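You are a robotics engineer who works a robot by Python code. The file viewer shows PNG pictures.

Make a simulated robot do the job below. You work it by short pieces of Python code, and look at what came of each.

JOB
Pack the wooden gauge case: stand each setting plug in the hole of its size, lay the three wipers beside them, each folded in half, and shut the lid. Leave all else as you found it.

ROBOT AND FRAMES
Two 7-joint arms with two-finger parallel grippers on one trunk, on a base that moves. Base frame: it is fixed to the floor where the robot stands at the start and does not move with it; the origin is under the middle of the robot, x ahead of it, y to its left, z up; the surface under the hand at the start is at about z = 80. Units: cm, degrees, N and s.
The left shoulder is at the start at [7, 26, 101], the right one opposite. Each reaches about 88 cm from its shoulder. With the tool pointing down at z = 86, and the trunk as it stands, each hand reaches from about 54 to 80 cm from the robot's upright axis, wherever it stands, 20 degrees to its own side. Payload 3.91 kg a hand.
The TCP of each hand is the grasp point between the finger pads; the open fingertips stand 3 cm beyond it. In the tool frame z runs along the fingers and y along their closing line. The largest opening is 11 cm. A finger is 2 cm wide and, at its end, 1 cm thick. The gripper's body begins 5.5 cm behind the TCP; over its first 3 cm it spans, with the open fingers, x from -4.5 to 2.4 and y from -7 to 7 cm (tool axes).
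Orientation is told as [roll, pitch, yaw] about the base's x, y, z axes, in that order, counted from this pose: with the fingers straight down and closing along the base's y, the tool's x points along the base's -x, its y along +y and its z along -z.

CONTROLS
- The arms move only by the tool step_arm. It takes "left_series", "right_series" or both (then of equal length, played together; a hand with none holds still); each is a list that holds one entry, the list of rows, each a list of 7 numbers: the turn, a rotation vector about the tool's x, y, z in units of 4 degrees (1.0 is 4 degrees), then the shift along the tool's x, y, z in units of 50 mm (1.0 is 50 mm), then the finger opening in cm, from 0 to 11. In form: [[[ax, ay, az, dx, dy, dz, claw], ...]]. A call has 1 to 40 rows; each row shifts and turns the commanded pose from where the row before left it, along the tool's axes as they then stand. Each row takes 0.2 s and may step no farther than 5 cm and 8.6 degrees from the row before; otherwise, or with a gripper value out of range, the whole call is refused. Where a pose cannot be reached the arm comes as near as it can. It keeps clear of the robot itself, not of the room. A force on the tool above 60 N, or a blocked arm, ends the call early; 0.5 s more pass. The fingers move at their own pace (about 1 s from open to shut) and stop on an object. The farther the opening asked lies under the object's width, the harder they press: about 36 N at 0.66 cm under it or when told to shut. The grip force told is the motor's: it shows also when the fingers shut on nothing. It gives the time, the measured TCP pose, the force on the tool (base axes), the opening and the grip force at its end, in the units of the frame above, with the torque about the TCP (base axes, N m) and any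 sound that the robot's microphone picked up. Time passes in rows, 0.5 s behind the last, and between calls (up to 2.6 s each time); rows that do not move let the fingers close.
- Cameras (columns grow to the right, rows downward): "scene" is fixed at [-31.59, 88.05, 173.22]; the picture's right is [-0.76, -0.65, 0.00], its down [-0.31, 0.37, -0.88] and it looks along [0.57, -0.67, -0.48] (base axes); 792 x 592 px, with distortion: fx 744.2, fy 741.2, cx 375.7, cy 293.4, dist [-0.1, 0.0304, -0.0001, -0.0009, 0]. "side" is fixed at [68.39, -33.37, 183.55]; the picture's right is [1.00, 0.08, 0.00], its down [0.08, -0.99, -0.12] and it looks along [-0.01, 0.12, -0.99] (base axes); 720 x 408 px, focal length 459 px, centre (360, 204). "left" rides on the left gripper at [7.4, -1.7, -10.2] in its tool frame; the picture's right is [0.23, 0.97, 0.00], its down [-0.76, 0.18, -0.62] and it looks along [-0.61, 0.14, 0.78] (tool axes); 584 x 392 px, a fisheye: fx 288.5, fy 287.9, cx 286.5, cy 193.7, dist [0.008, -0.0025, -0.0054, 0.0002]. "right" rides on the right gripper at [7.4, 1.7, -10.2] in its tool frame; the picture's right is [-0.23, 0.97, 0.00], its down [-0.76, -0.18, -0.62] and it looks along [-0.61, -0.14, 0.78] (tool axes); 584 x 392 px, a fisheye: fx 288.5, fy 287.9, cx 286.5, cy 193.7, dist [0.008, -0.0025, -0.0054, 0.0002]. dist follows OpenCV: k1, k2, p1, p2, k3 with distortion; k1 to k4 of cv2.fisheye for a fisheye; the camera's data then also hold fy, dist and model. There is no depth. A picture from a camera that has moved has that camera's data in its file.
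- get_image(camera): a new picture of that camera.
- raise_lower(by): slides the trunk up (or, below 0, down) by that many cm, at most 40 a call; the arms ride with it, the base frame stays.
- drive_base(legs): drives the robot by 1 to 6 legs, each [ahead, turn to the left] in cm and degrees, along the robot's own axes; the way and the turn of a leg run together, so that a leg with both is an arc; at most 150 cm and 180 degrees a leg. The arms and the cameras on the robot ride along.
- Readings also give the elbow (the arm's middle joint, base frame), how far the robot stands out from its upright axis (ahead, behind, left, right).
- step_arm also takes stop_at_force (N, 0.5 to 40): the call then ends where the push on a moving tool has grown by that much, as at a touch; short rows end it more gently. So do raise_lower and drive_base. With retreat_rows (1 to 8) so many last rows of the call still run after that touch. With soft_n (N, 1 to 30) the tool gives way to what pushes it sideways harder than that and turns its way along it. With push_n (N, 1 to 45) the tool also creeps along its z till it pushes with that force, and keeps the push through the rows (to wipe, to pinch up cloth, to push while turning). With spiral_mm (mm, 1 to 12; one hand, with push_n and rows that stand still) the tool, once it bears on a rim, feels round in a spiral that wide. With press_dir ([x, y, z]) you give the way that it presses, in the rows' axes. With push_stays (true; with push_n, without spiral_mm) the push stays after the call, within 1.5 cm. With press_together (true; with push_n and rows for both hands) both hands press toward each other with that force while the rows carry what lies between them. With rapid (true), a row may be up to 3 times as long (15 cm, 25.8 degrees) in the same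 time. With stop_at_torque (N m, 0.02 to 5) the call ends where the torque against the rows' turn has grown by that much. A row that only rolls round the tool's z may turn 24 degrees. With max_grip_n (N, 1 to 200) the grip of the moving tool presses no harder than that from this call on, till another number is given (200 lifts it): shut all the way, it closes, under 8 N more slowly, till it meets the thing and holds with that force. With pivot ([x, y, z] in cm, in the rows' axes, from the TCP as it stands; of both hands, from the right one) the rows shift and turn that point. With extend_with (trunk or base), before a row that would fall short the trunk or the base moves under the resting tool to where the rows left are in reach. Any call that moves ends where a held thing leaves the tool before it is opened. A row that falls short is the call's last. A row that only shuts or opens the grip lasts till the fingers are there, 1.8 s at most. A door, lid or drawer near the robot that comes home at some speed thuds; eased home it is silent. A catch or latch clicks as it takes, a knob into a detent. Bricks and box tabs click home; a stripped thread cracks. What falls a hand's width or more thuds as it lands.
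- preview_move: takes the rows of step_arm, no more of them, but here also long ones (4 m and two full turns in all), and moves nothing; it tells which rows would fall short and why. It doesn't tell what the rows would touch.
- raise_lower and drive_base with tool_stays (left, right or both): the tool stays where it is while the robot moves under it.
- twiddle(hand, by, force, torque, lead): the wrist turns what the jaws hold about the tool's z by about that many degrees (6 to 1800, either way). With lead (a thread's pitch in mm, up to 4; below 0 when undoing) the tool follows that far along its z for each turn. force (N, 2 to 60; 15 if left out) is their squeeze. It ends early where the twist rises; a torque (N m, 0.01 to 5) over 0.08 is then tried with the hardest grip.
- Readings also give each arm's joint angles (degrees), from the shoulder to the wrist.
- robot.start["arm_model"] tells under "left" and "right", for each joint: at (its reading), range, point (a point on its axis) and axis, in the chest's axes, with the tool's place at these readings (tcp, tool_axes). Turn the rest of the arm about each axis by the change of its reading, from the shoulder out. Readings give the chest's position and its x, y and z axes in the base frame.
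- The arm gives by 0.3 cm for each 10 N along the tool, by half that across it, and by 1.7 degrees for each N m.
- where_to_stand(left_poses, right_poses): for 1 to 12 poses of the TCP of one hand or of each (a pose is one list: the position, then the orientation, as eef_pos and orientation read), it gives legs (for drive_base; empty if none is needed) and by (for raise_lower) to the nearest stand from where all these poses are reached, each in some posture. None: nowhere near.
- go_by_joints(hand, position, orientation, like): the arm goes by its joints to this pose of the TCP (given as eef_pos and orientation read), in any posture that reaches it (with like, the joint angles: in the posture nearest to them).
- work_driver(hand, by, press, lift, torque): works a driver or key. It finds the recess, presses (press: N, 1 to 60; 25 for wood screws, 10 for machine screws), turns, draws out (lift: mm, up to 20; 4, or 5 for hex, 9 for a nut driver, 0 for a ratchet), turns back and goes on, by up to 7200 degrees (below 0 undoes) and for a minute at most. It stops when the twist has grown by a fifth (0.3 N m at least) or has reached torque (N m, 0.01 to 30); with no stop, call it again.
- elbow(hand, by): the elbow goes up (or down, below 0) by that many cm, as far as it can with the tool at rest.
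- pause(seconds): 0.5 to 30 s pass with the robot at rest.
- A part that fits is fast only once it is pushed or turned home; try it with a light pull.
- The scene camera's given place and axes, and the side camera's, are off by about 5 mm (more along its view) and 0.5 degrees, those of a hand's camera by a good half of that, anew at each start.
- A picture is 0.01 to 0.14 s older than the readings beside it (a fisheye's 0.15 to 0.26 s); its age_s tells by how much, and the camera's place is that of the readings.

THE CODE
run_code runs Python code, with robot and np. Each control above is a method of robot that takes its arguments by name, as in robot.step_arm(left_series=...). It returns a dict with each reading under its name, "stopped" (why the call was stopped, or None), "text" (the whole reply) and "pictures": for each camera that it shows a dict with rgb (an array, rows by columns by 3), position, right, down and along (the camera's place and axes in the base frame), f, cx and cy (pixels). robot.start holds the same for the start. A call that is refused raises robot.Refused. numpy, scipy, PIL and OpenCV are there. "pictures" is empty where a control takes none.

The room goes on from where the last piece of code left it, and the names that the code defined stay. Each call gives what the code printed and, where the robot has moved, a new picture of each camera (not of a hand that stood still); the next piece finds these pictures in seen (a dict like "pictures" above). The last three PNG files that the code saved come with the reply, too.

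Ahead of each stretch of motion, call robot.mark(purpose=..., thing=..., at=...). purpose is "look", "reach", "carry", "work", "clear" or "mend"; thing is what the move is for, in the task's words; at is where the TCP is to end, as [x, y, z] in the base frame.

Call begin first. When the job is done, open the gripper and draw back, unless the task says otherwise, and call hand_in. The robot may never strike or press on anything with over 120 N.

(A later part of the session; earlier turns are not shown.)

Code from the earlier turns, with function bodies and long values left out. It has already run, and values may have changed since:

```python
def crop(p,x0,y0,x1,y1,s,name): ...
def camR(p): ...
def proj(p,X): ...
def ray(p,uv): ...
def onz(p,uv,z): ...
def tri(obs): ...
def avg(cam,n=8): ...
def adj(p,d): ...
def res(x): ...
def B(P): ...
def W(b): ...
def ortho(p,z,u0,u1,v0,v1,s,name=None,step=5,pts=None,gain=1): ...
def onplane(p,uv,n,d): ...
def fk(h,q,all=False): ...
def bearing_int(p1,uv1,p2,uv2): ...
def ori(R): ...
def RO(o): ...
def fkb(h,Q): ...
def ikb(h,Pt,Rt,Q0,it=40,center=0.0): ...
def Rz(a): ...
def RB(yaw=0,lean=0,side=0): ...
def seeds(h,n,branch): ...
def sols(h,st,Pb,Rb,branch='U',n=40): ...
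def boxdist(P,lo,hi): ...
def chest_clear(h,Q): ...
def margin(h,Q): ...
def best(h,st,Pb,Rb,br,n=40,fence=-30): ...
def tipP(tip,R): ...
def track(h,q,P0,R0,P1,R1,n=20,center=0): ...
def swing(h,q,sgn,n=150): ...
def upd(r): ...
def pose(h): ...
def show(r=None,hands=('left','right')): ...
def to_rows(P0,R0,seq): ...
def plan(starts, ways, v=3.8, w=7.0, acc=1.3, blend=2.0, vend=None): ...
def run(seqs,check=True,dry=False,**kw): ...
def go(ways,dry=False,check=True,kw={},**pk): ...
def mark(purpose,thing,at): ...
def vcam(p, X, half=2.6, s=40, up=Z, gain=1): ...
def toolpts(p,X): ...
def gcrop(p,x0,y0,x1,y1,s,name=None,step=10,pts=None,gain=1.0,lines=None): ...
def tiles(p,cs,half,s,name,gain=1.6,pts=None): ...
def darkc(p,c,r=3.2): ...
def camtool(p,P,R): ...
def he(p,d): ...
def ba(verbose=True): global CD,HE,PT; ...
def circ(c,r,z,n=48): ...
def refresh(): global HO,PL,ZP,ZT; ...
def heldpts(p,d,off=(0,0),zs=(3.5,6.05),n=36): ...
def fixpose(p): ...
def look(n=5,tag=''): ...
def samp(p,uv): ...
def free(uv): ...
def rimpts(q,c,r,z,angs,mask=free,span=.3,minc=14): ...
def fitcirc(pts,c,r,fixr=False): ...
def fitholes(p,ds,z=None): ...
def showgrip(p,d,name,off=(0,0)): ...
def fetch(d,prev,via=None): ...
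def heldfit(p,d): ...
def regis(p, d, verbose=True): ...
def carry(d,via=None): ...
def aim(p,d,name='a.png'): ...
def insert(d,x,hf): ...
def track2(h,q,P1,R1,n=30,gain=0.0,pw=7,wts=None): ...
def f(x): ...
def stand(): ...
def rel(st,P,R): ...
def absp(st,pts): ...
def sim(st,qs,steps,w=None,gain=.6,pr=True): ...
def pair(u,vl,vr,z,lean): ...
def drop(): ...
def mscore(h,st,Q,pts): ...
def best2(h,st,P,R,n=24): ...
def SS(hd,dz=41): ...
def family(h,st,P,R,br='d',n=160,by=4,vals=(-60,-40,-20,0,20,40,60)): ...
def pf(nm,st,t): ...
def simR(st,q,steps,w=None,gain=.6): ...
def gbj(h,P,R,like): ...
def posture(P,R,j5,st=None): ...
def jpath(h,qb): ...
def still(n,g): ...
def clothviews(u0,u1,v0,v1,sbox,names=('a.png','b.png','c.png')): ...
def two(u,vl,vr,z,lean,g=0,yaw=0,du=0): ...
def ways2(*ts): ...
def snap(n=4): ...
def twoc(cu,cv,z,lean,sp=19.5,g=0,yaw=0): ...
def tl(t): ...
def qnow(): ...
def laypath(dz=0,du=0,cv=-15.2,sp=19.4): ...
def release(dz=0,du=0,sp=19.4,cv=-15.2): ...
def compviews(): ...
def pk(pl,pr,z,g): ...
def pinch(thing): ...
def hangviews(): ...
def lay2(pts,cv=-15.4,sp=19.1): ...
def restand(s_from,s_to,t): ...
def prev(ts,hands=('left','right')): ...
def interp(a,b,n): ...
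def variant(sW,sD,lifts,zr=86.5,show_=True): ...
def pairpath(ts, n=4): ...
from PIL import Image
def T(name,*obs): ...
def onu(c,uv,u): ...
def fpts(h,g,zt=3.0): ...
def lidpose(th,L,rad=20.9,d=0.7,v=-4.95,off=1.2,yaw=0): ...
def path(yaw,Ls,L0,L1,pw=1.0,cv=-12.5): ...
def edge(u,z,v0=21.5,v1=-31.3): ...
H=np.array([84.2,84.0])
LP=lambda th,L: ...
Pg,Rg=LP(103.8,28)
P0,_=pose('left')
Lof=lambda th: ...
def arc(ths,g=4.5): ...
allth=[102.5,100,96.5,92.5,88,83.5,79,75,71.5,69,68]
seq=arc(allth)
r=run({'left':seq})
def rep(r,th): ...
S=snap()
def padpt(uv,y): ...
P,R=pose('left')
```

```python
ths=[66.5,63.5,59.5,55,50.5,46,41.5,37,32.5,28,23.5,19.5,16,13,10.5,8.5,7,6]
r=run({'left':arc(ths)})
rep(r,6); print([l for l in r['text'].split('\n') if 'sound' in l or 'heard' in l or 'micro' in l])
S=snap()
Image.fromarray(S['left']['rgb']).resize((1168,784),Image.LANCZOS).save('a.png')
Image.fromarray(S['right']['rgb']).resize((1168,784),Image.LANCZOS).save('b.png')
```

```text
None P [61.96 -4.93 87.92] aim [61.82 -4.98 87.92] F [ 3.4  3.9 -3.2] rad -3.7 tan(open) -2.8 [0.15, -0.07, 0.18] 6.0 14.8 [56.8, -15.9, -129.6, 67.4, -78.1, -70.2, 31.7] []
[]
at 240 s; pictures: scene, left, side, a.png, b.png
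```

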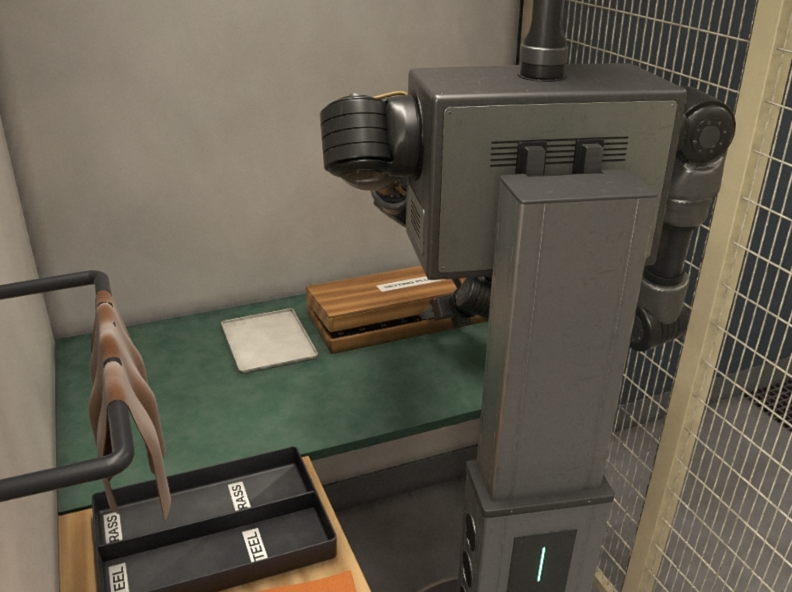

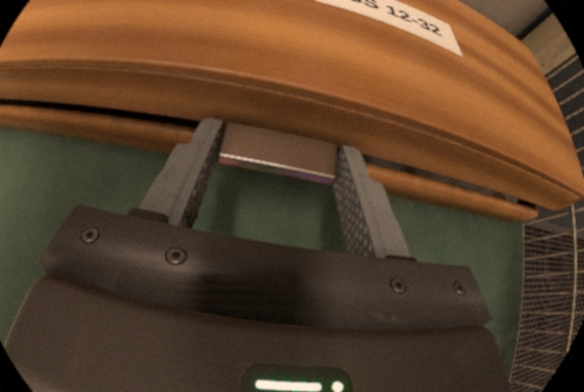

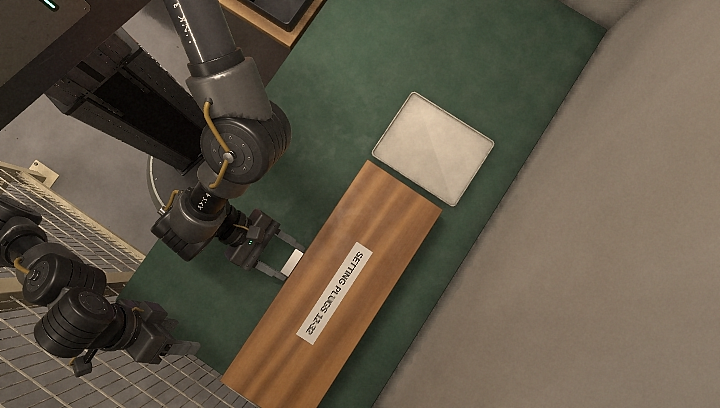

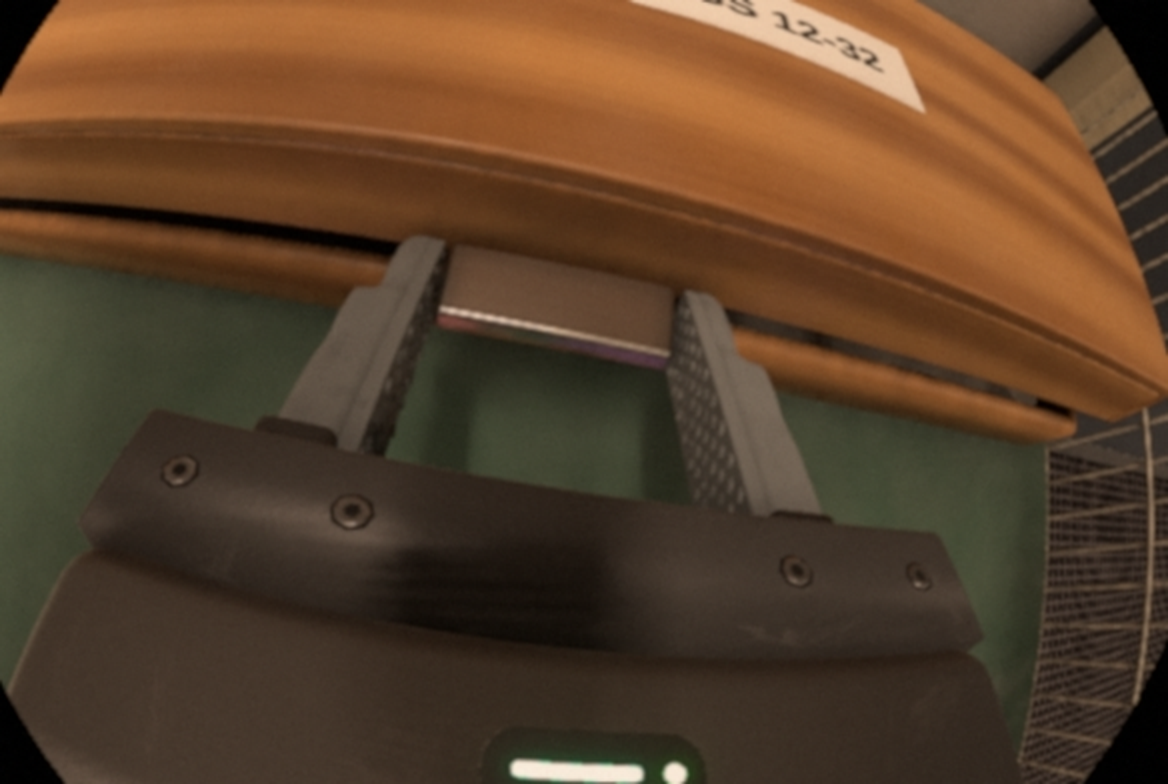

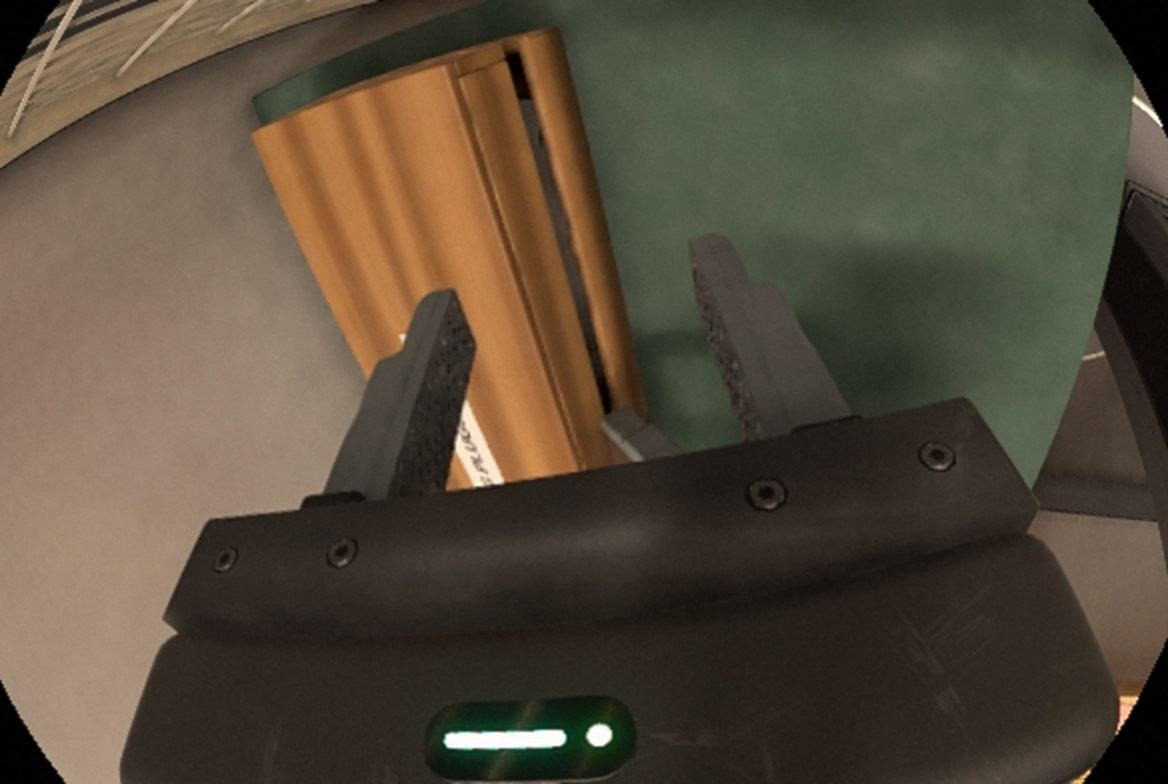

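```python
ths=[5,4,3,2.2,1.5,0.9,0.4,-0.1,-0.6,-1.1,-1.6,-2.1]
r=run({'left':[(*LP(t,Lof(max(t,0))),4.5) for t in ths]},stop_at_force=6)
rep(r,0); print(r['text'][:700])
S=snap()
gcrop(S['scene'],290,255,500,365,5,'a.png',10,gain=1.2)
Image.fromarray(S['right']['rgb']).resize((1168,784),Image.LANCZOS).save('b.png')
```

```text
stopped in row 3 (left hand): the force on the tool changed by as much as was asked; the commanded pose now lies on the row's line, as far along as the tool got P [61.9  -4.94 87.57] aim [61.62 -4.98 85.68] F [ 0.   1.4 -3.3] rad -0.1 tan(open) -3.3 [-0.11, 0.11, -0.17] 6.0 14.1 [55.7, -15.4, -128.7, 66.3, -76.5, -72.0, 29.1] []
t: 241.2
left_eef_pos: [52.04, -33.88, 87.57]
left_orientation: [-0.1, 54.2, 151.4]
left_contact_force: [0.7, 1.2, -3.3]
left_torque: [-0.11, 0.11, -0.17]
left_gripper_width: 6.0
left_finger_force: 14.1
left_joint angles: [55.7, -15.4, -128.7, 66.3, -76.5, -72.0, 29.1]
left_elbow: [51.0, -17.3, 119.9]
right_eef_pos: [36.71, -48.9, 101.05]
right_orientation: [-25.7, -0.2, 61.1]
right_contact_force: [0.1, -0.6, 0.2]
right_torque: [0.1, 0.01, 0.04]
right_gripper_width: 6.0
right_finger_force: 0.0
right_joint angles: [1.6, 4.6, -17.1, 122.7, 18.9, -97.6, -102.4]
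right_elbow: [5.0, -32.6, 104.0]
left joints allow a turn about the tool's z of: [30.0, -330.0]
trunk travel left (down, up): [-92.7, 1
at 241 s; pictures: scene, left, side, a.png, b.png
```

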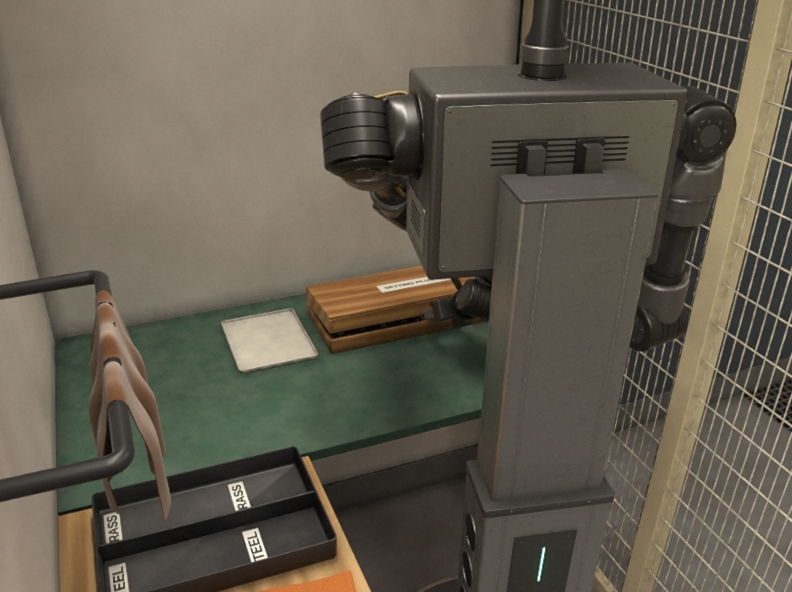

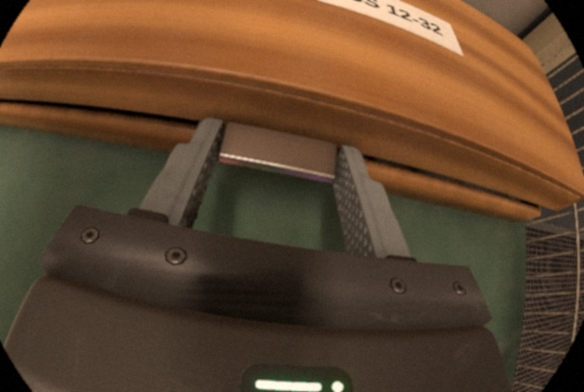

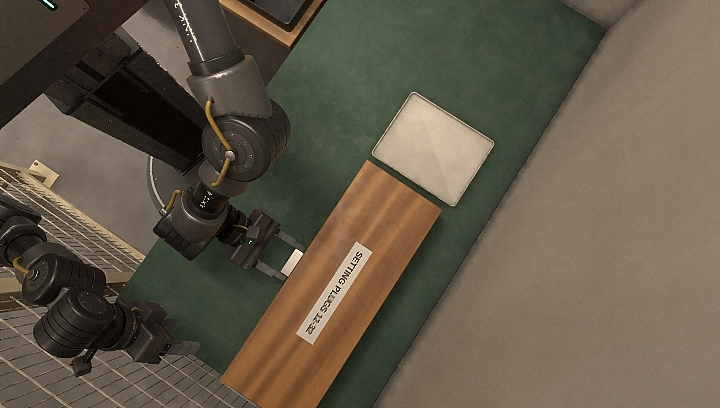

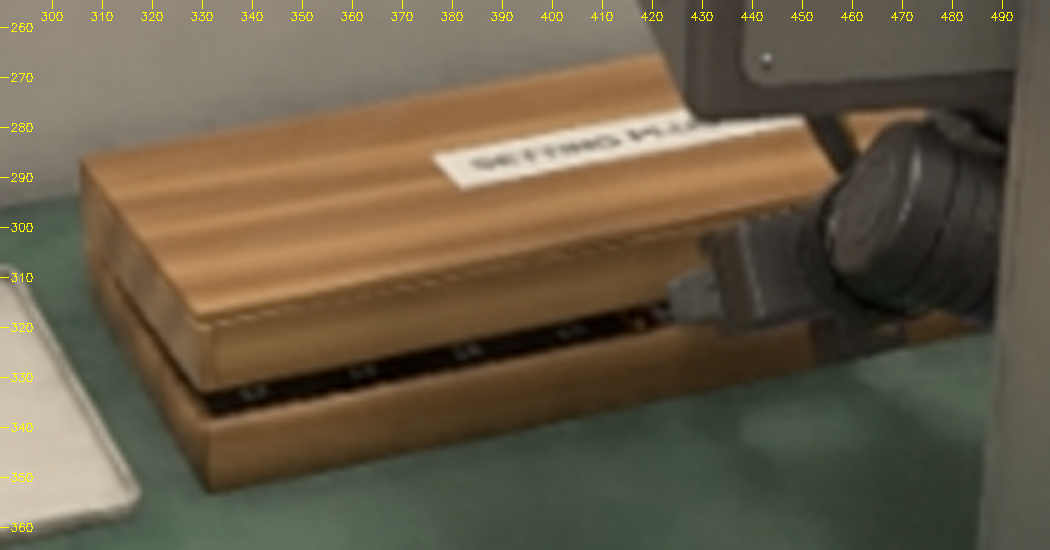

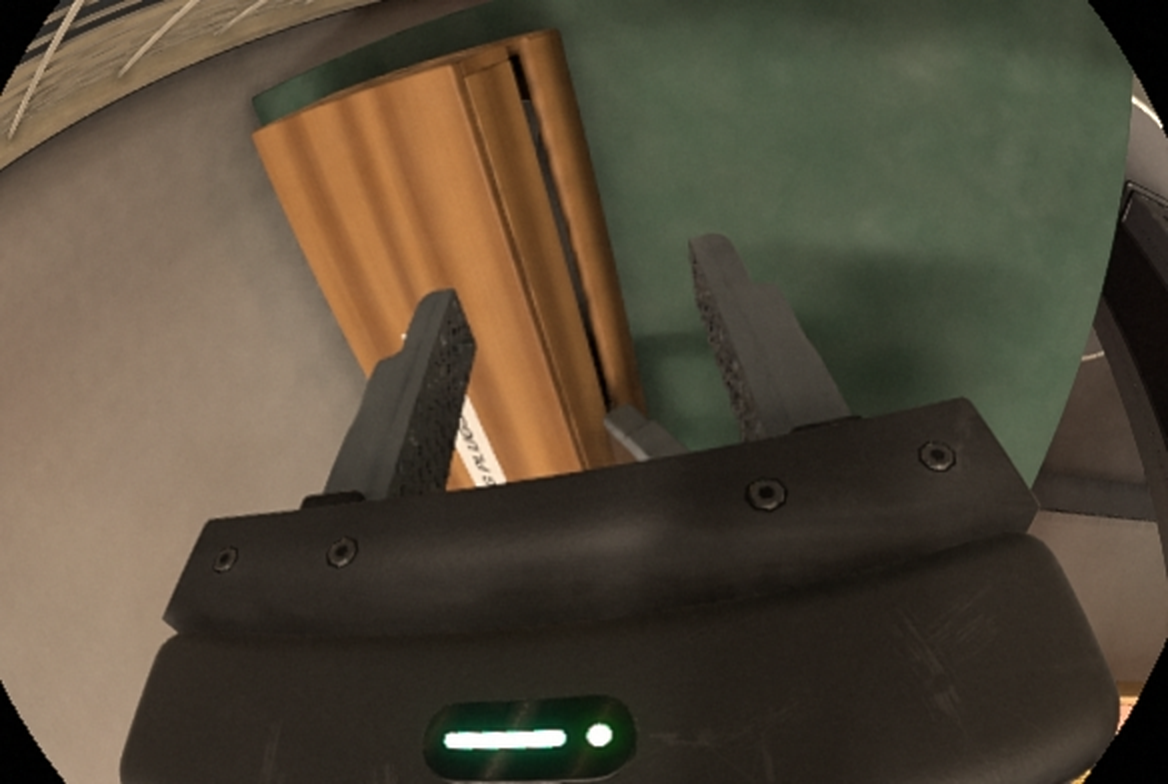

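```python
P0,R0=pose('left')
th0=5.0
piv=lambda t: np.array([-20.68*np.cos(np.radians(t+1.1)),0,20.68*np.sin(np.radians(t+1.1))])
ths=[4.3,3.5,2.7,2.0,1.4,0.9,0.4,-0.1,-0.6,-1.1,-1.6,-2.1]
r=run({'left':[(P0+piv(t)-piv(th0),R0,4.5) for t in ths]},stop_at_force=7)
rep(r,0); print([l for l in r['text'].split('\n') if not l.startswith(('left','right','chest','robot','stands','trunk'))])
S=snap()
gcrop(S['scene'],290,255,500,365,5,'a.png',10,gain=1.2)
Image.fromarray(S['right']['rgb']).resize((1168,784),Image.LANCZOS).save('b.png')
```

```text
stopped in row 11 (left hand): the force on the tool changed by as much as was asked; the commanded pose now lies on the row's line, as far along as the tool got P [61.8  -4.94 85.76] aim [61.62 -4.98 85.68] F [ 0.9 -0.2  0.6] rad -0.9 tan(open) 0.6 [0.13, -0.13, 0.22] 6.0 14.4 [52.3, -10.9, -123.5, 65.7, -62.4, -78.4, 11.0] []
['t: 243.9', "stopped in row 11 (left hand): the force on the tool changed by as much as was asked; the commanded pose now lies on the row's line, as far along as the tool got"]
at 244 s; pictures: scene, left, side, a.png, b.png
```

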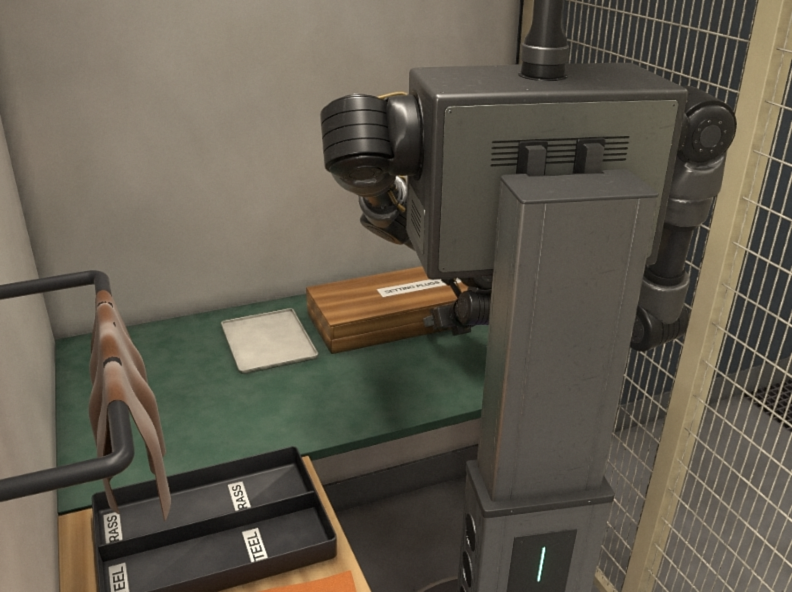

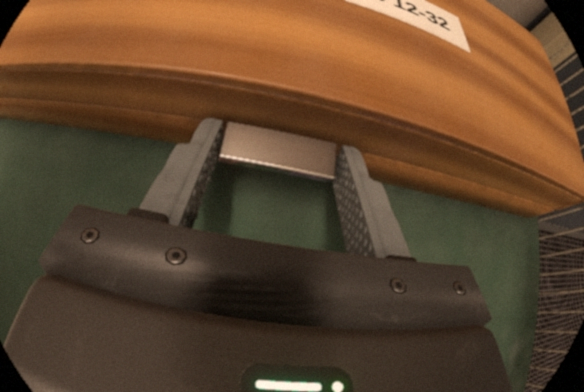

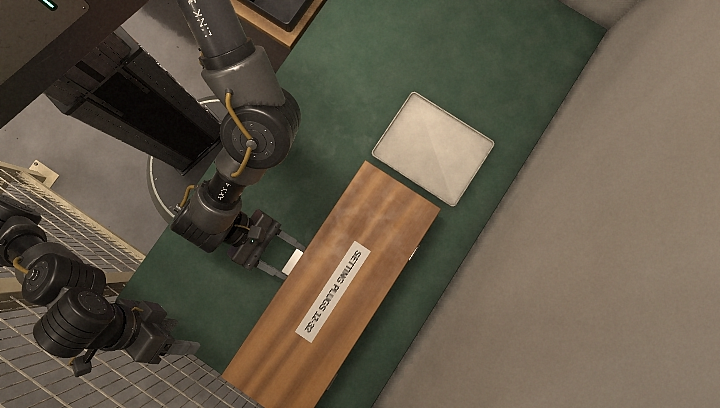

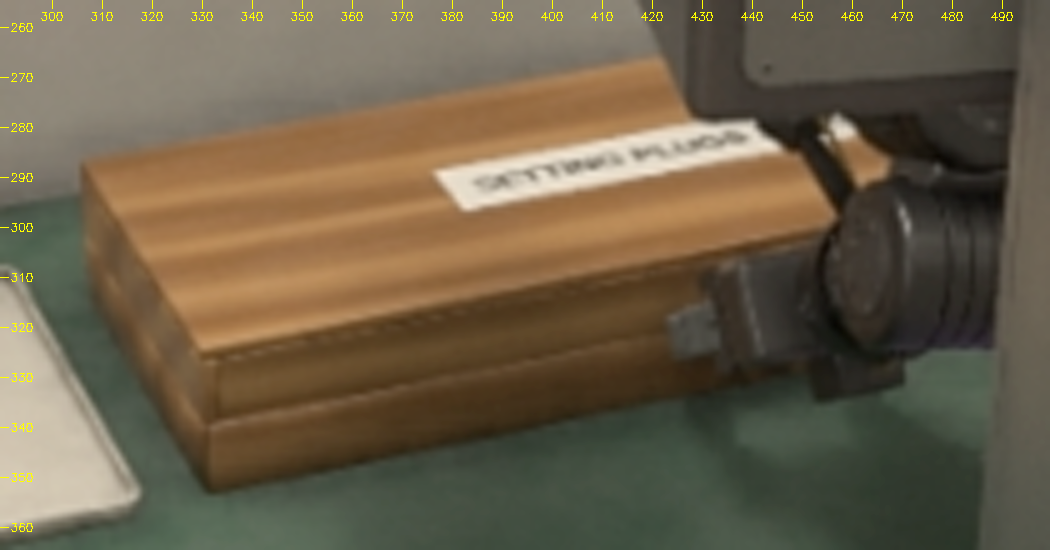

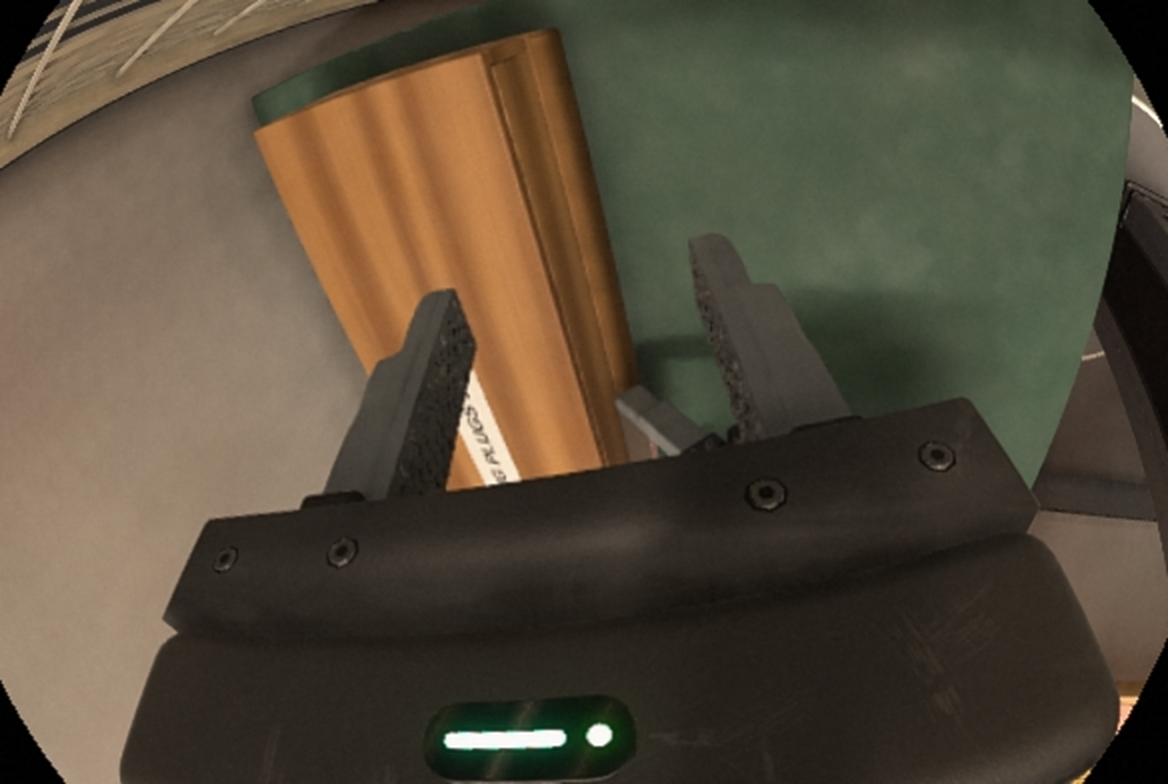

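```python
P0,R0=pose('left')
Pe=np.array([55.,1.,100.]); Re=RB(180,36)
seq=plan({'left':(P0,R0,8.5)},{'left':[(P0-3.5*R0[:,2],R0,8.5),(Pe,Re,8.5)]},v=3.5,w=6,acc=1.1,blend=2)['left']
seq=[(P0,R0,8.5)]+seq
sim(stand(),qnow(),[('a',[('left',P0-3.5*R0[:,2],R0)]),('b',[('left',Pe,Re)])])
mark('clear','lid',Pe)
r=run({'left':seq},max_grip_n=200)
print(r['stopped'],pose('left')[0].round(1),r['left_gripper_width'],r['right_gripper_width'],r['left_contact_force'],[l for l in r['text'].split('\n') if not l.startswith(('left','right','chest','robot','stands','trunk'))])
S=snap()
gcrop(S['scene'],290,255,500,365,5,'a.png',10,gain=1.2)
Image.fromarray(S['left']['rgb']).resize((1168,784),Image.LANCZOS).save('b.png')
p0=robot.start['pictures']
Image.fromarray(np.vstack([np.hstack([p0['scene']['rgb'],S['scene']['rgb']]),np.pad(np.hstack([p0['side']['rgb'],S['side']['rgb']]),((0,0),(0,144),(0,0)))])).save('c.png')
```

```text
a        | l e0.0 [46, -7, -109, 71, -75, -91, 12] el[52, 14, 115] ch5.8
b        | l e0.0 [7, 0, -37, 117, -70, -114, -66] el[35, 24, 105] ch6.7
None [ 55.   1. 100.] 8.47 6.0 [-0.3, -0.5, -0.2] ['t: 247.2']
at 247 s; pictures: scene, left, side, a.png, b.png, c.png
```

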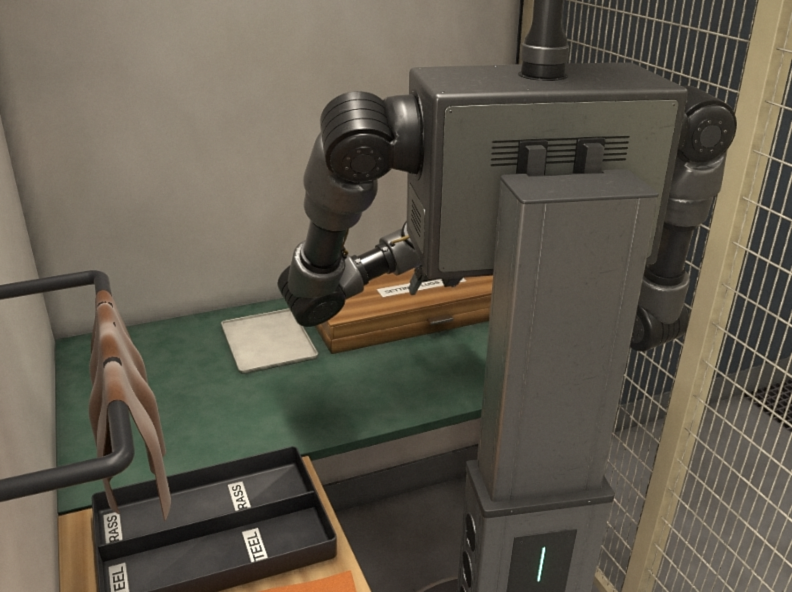

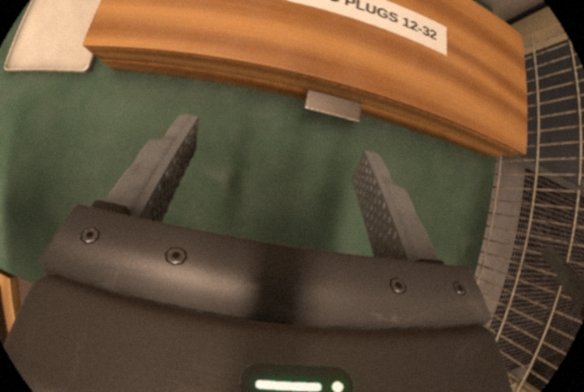

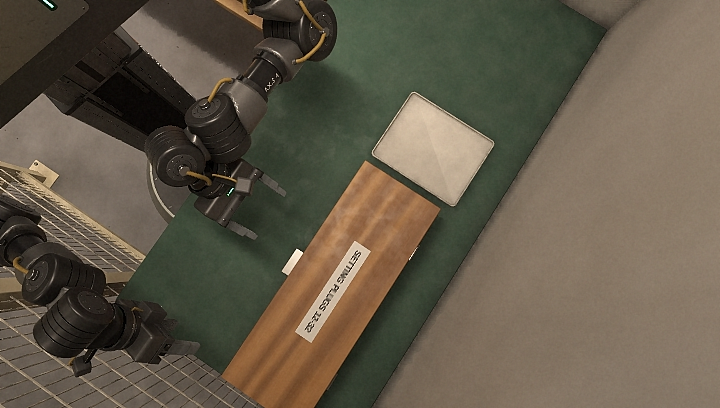

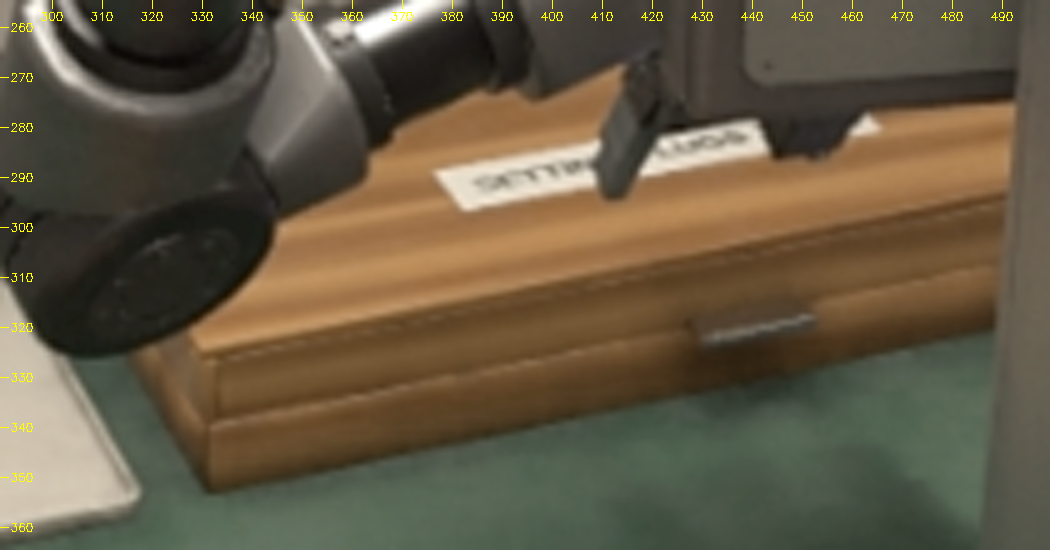

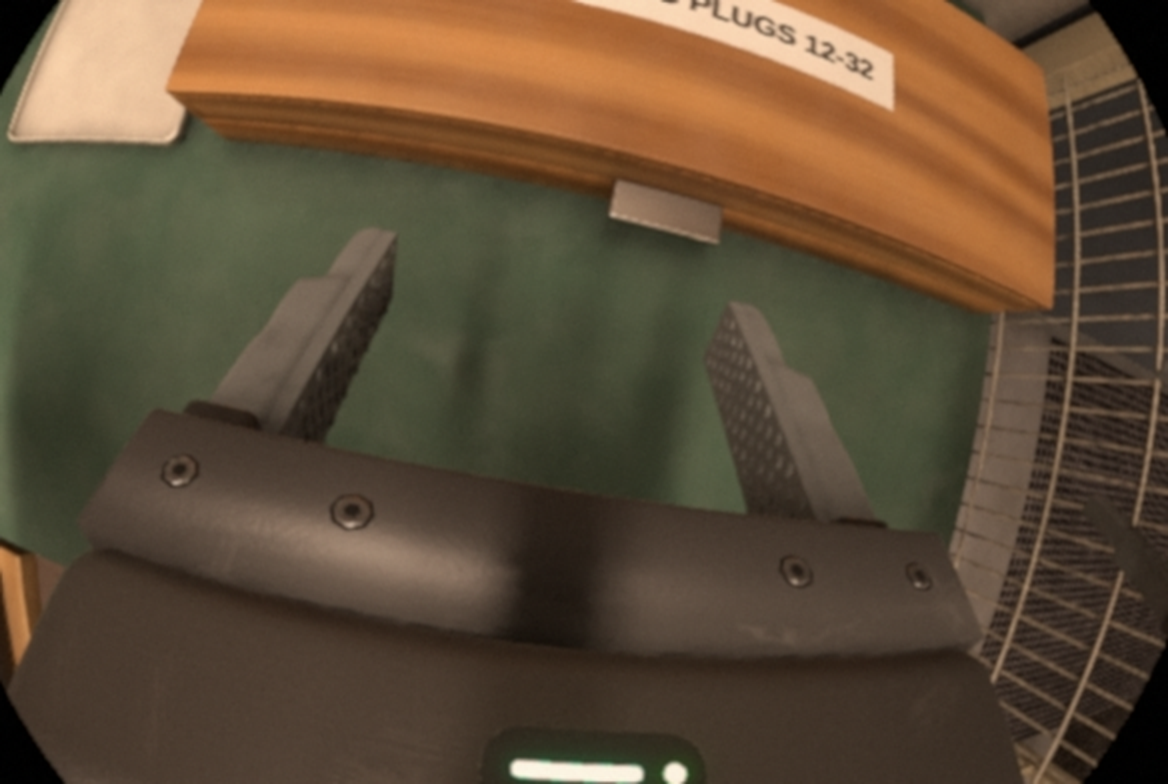

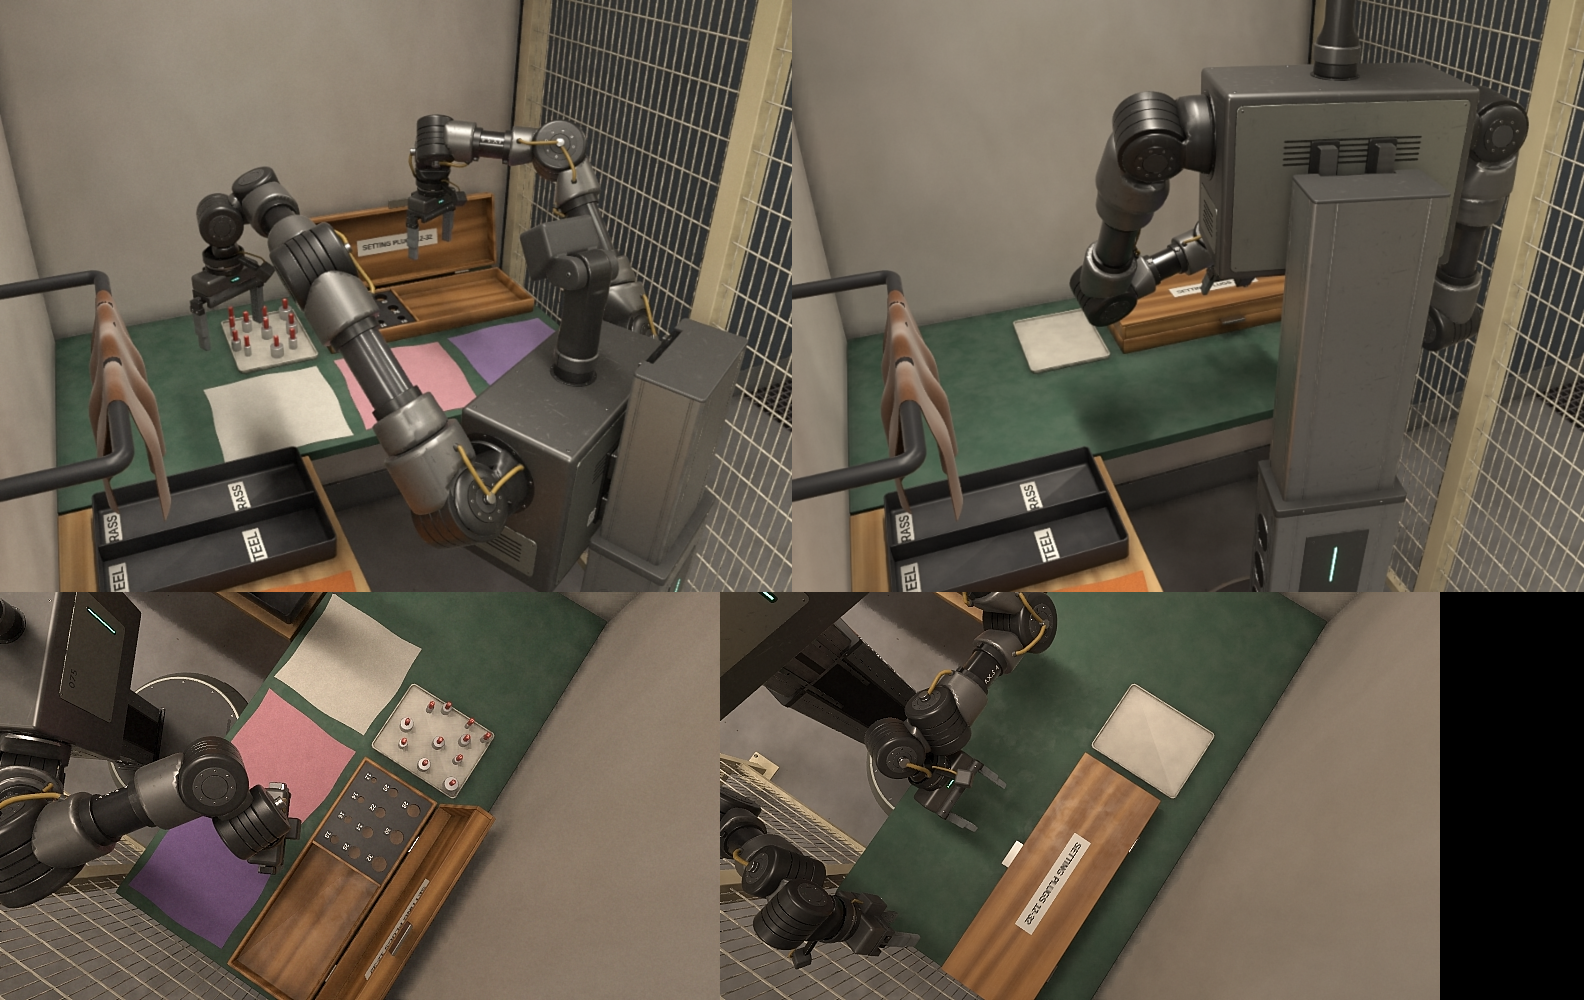

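Request:
hand_in()

```text
Handed in.
```

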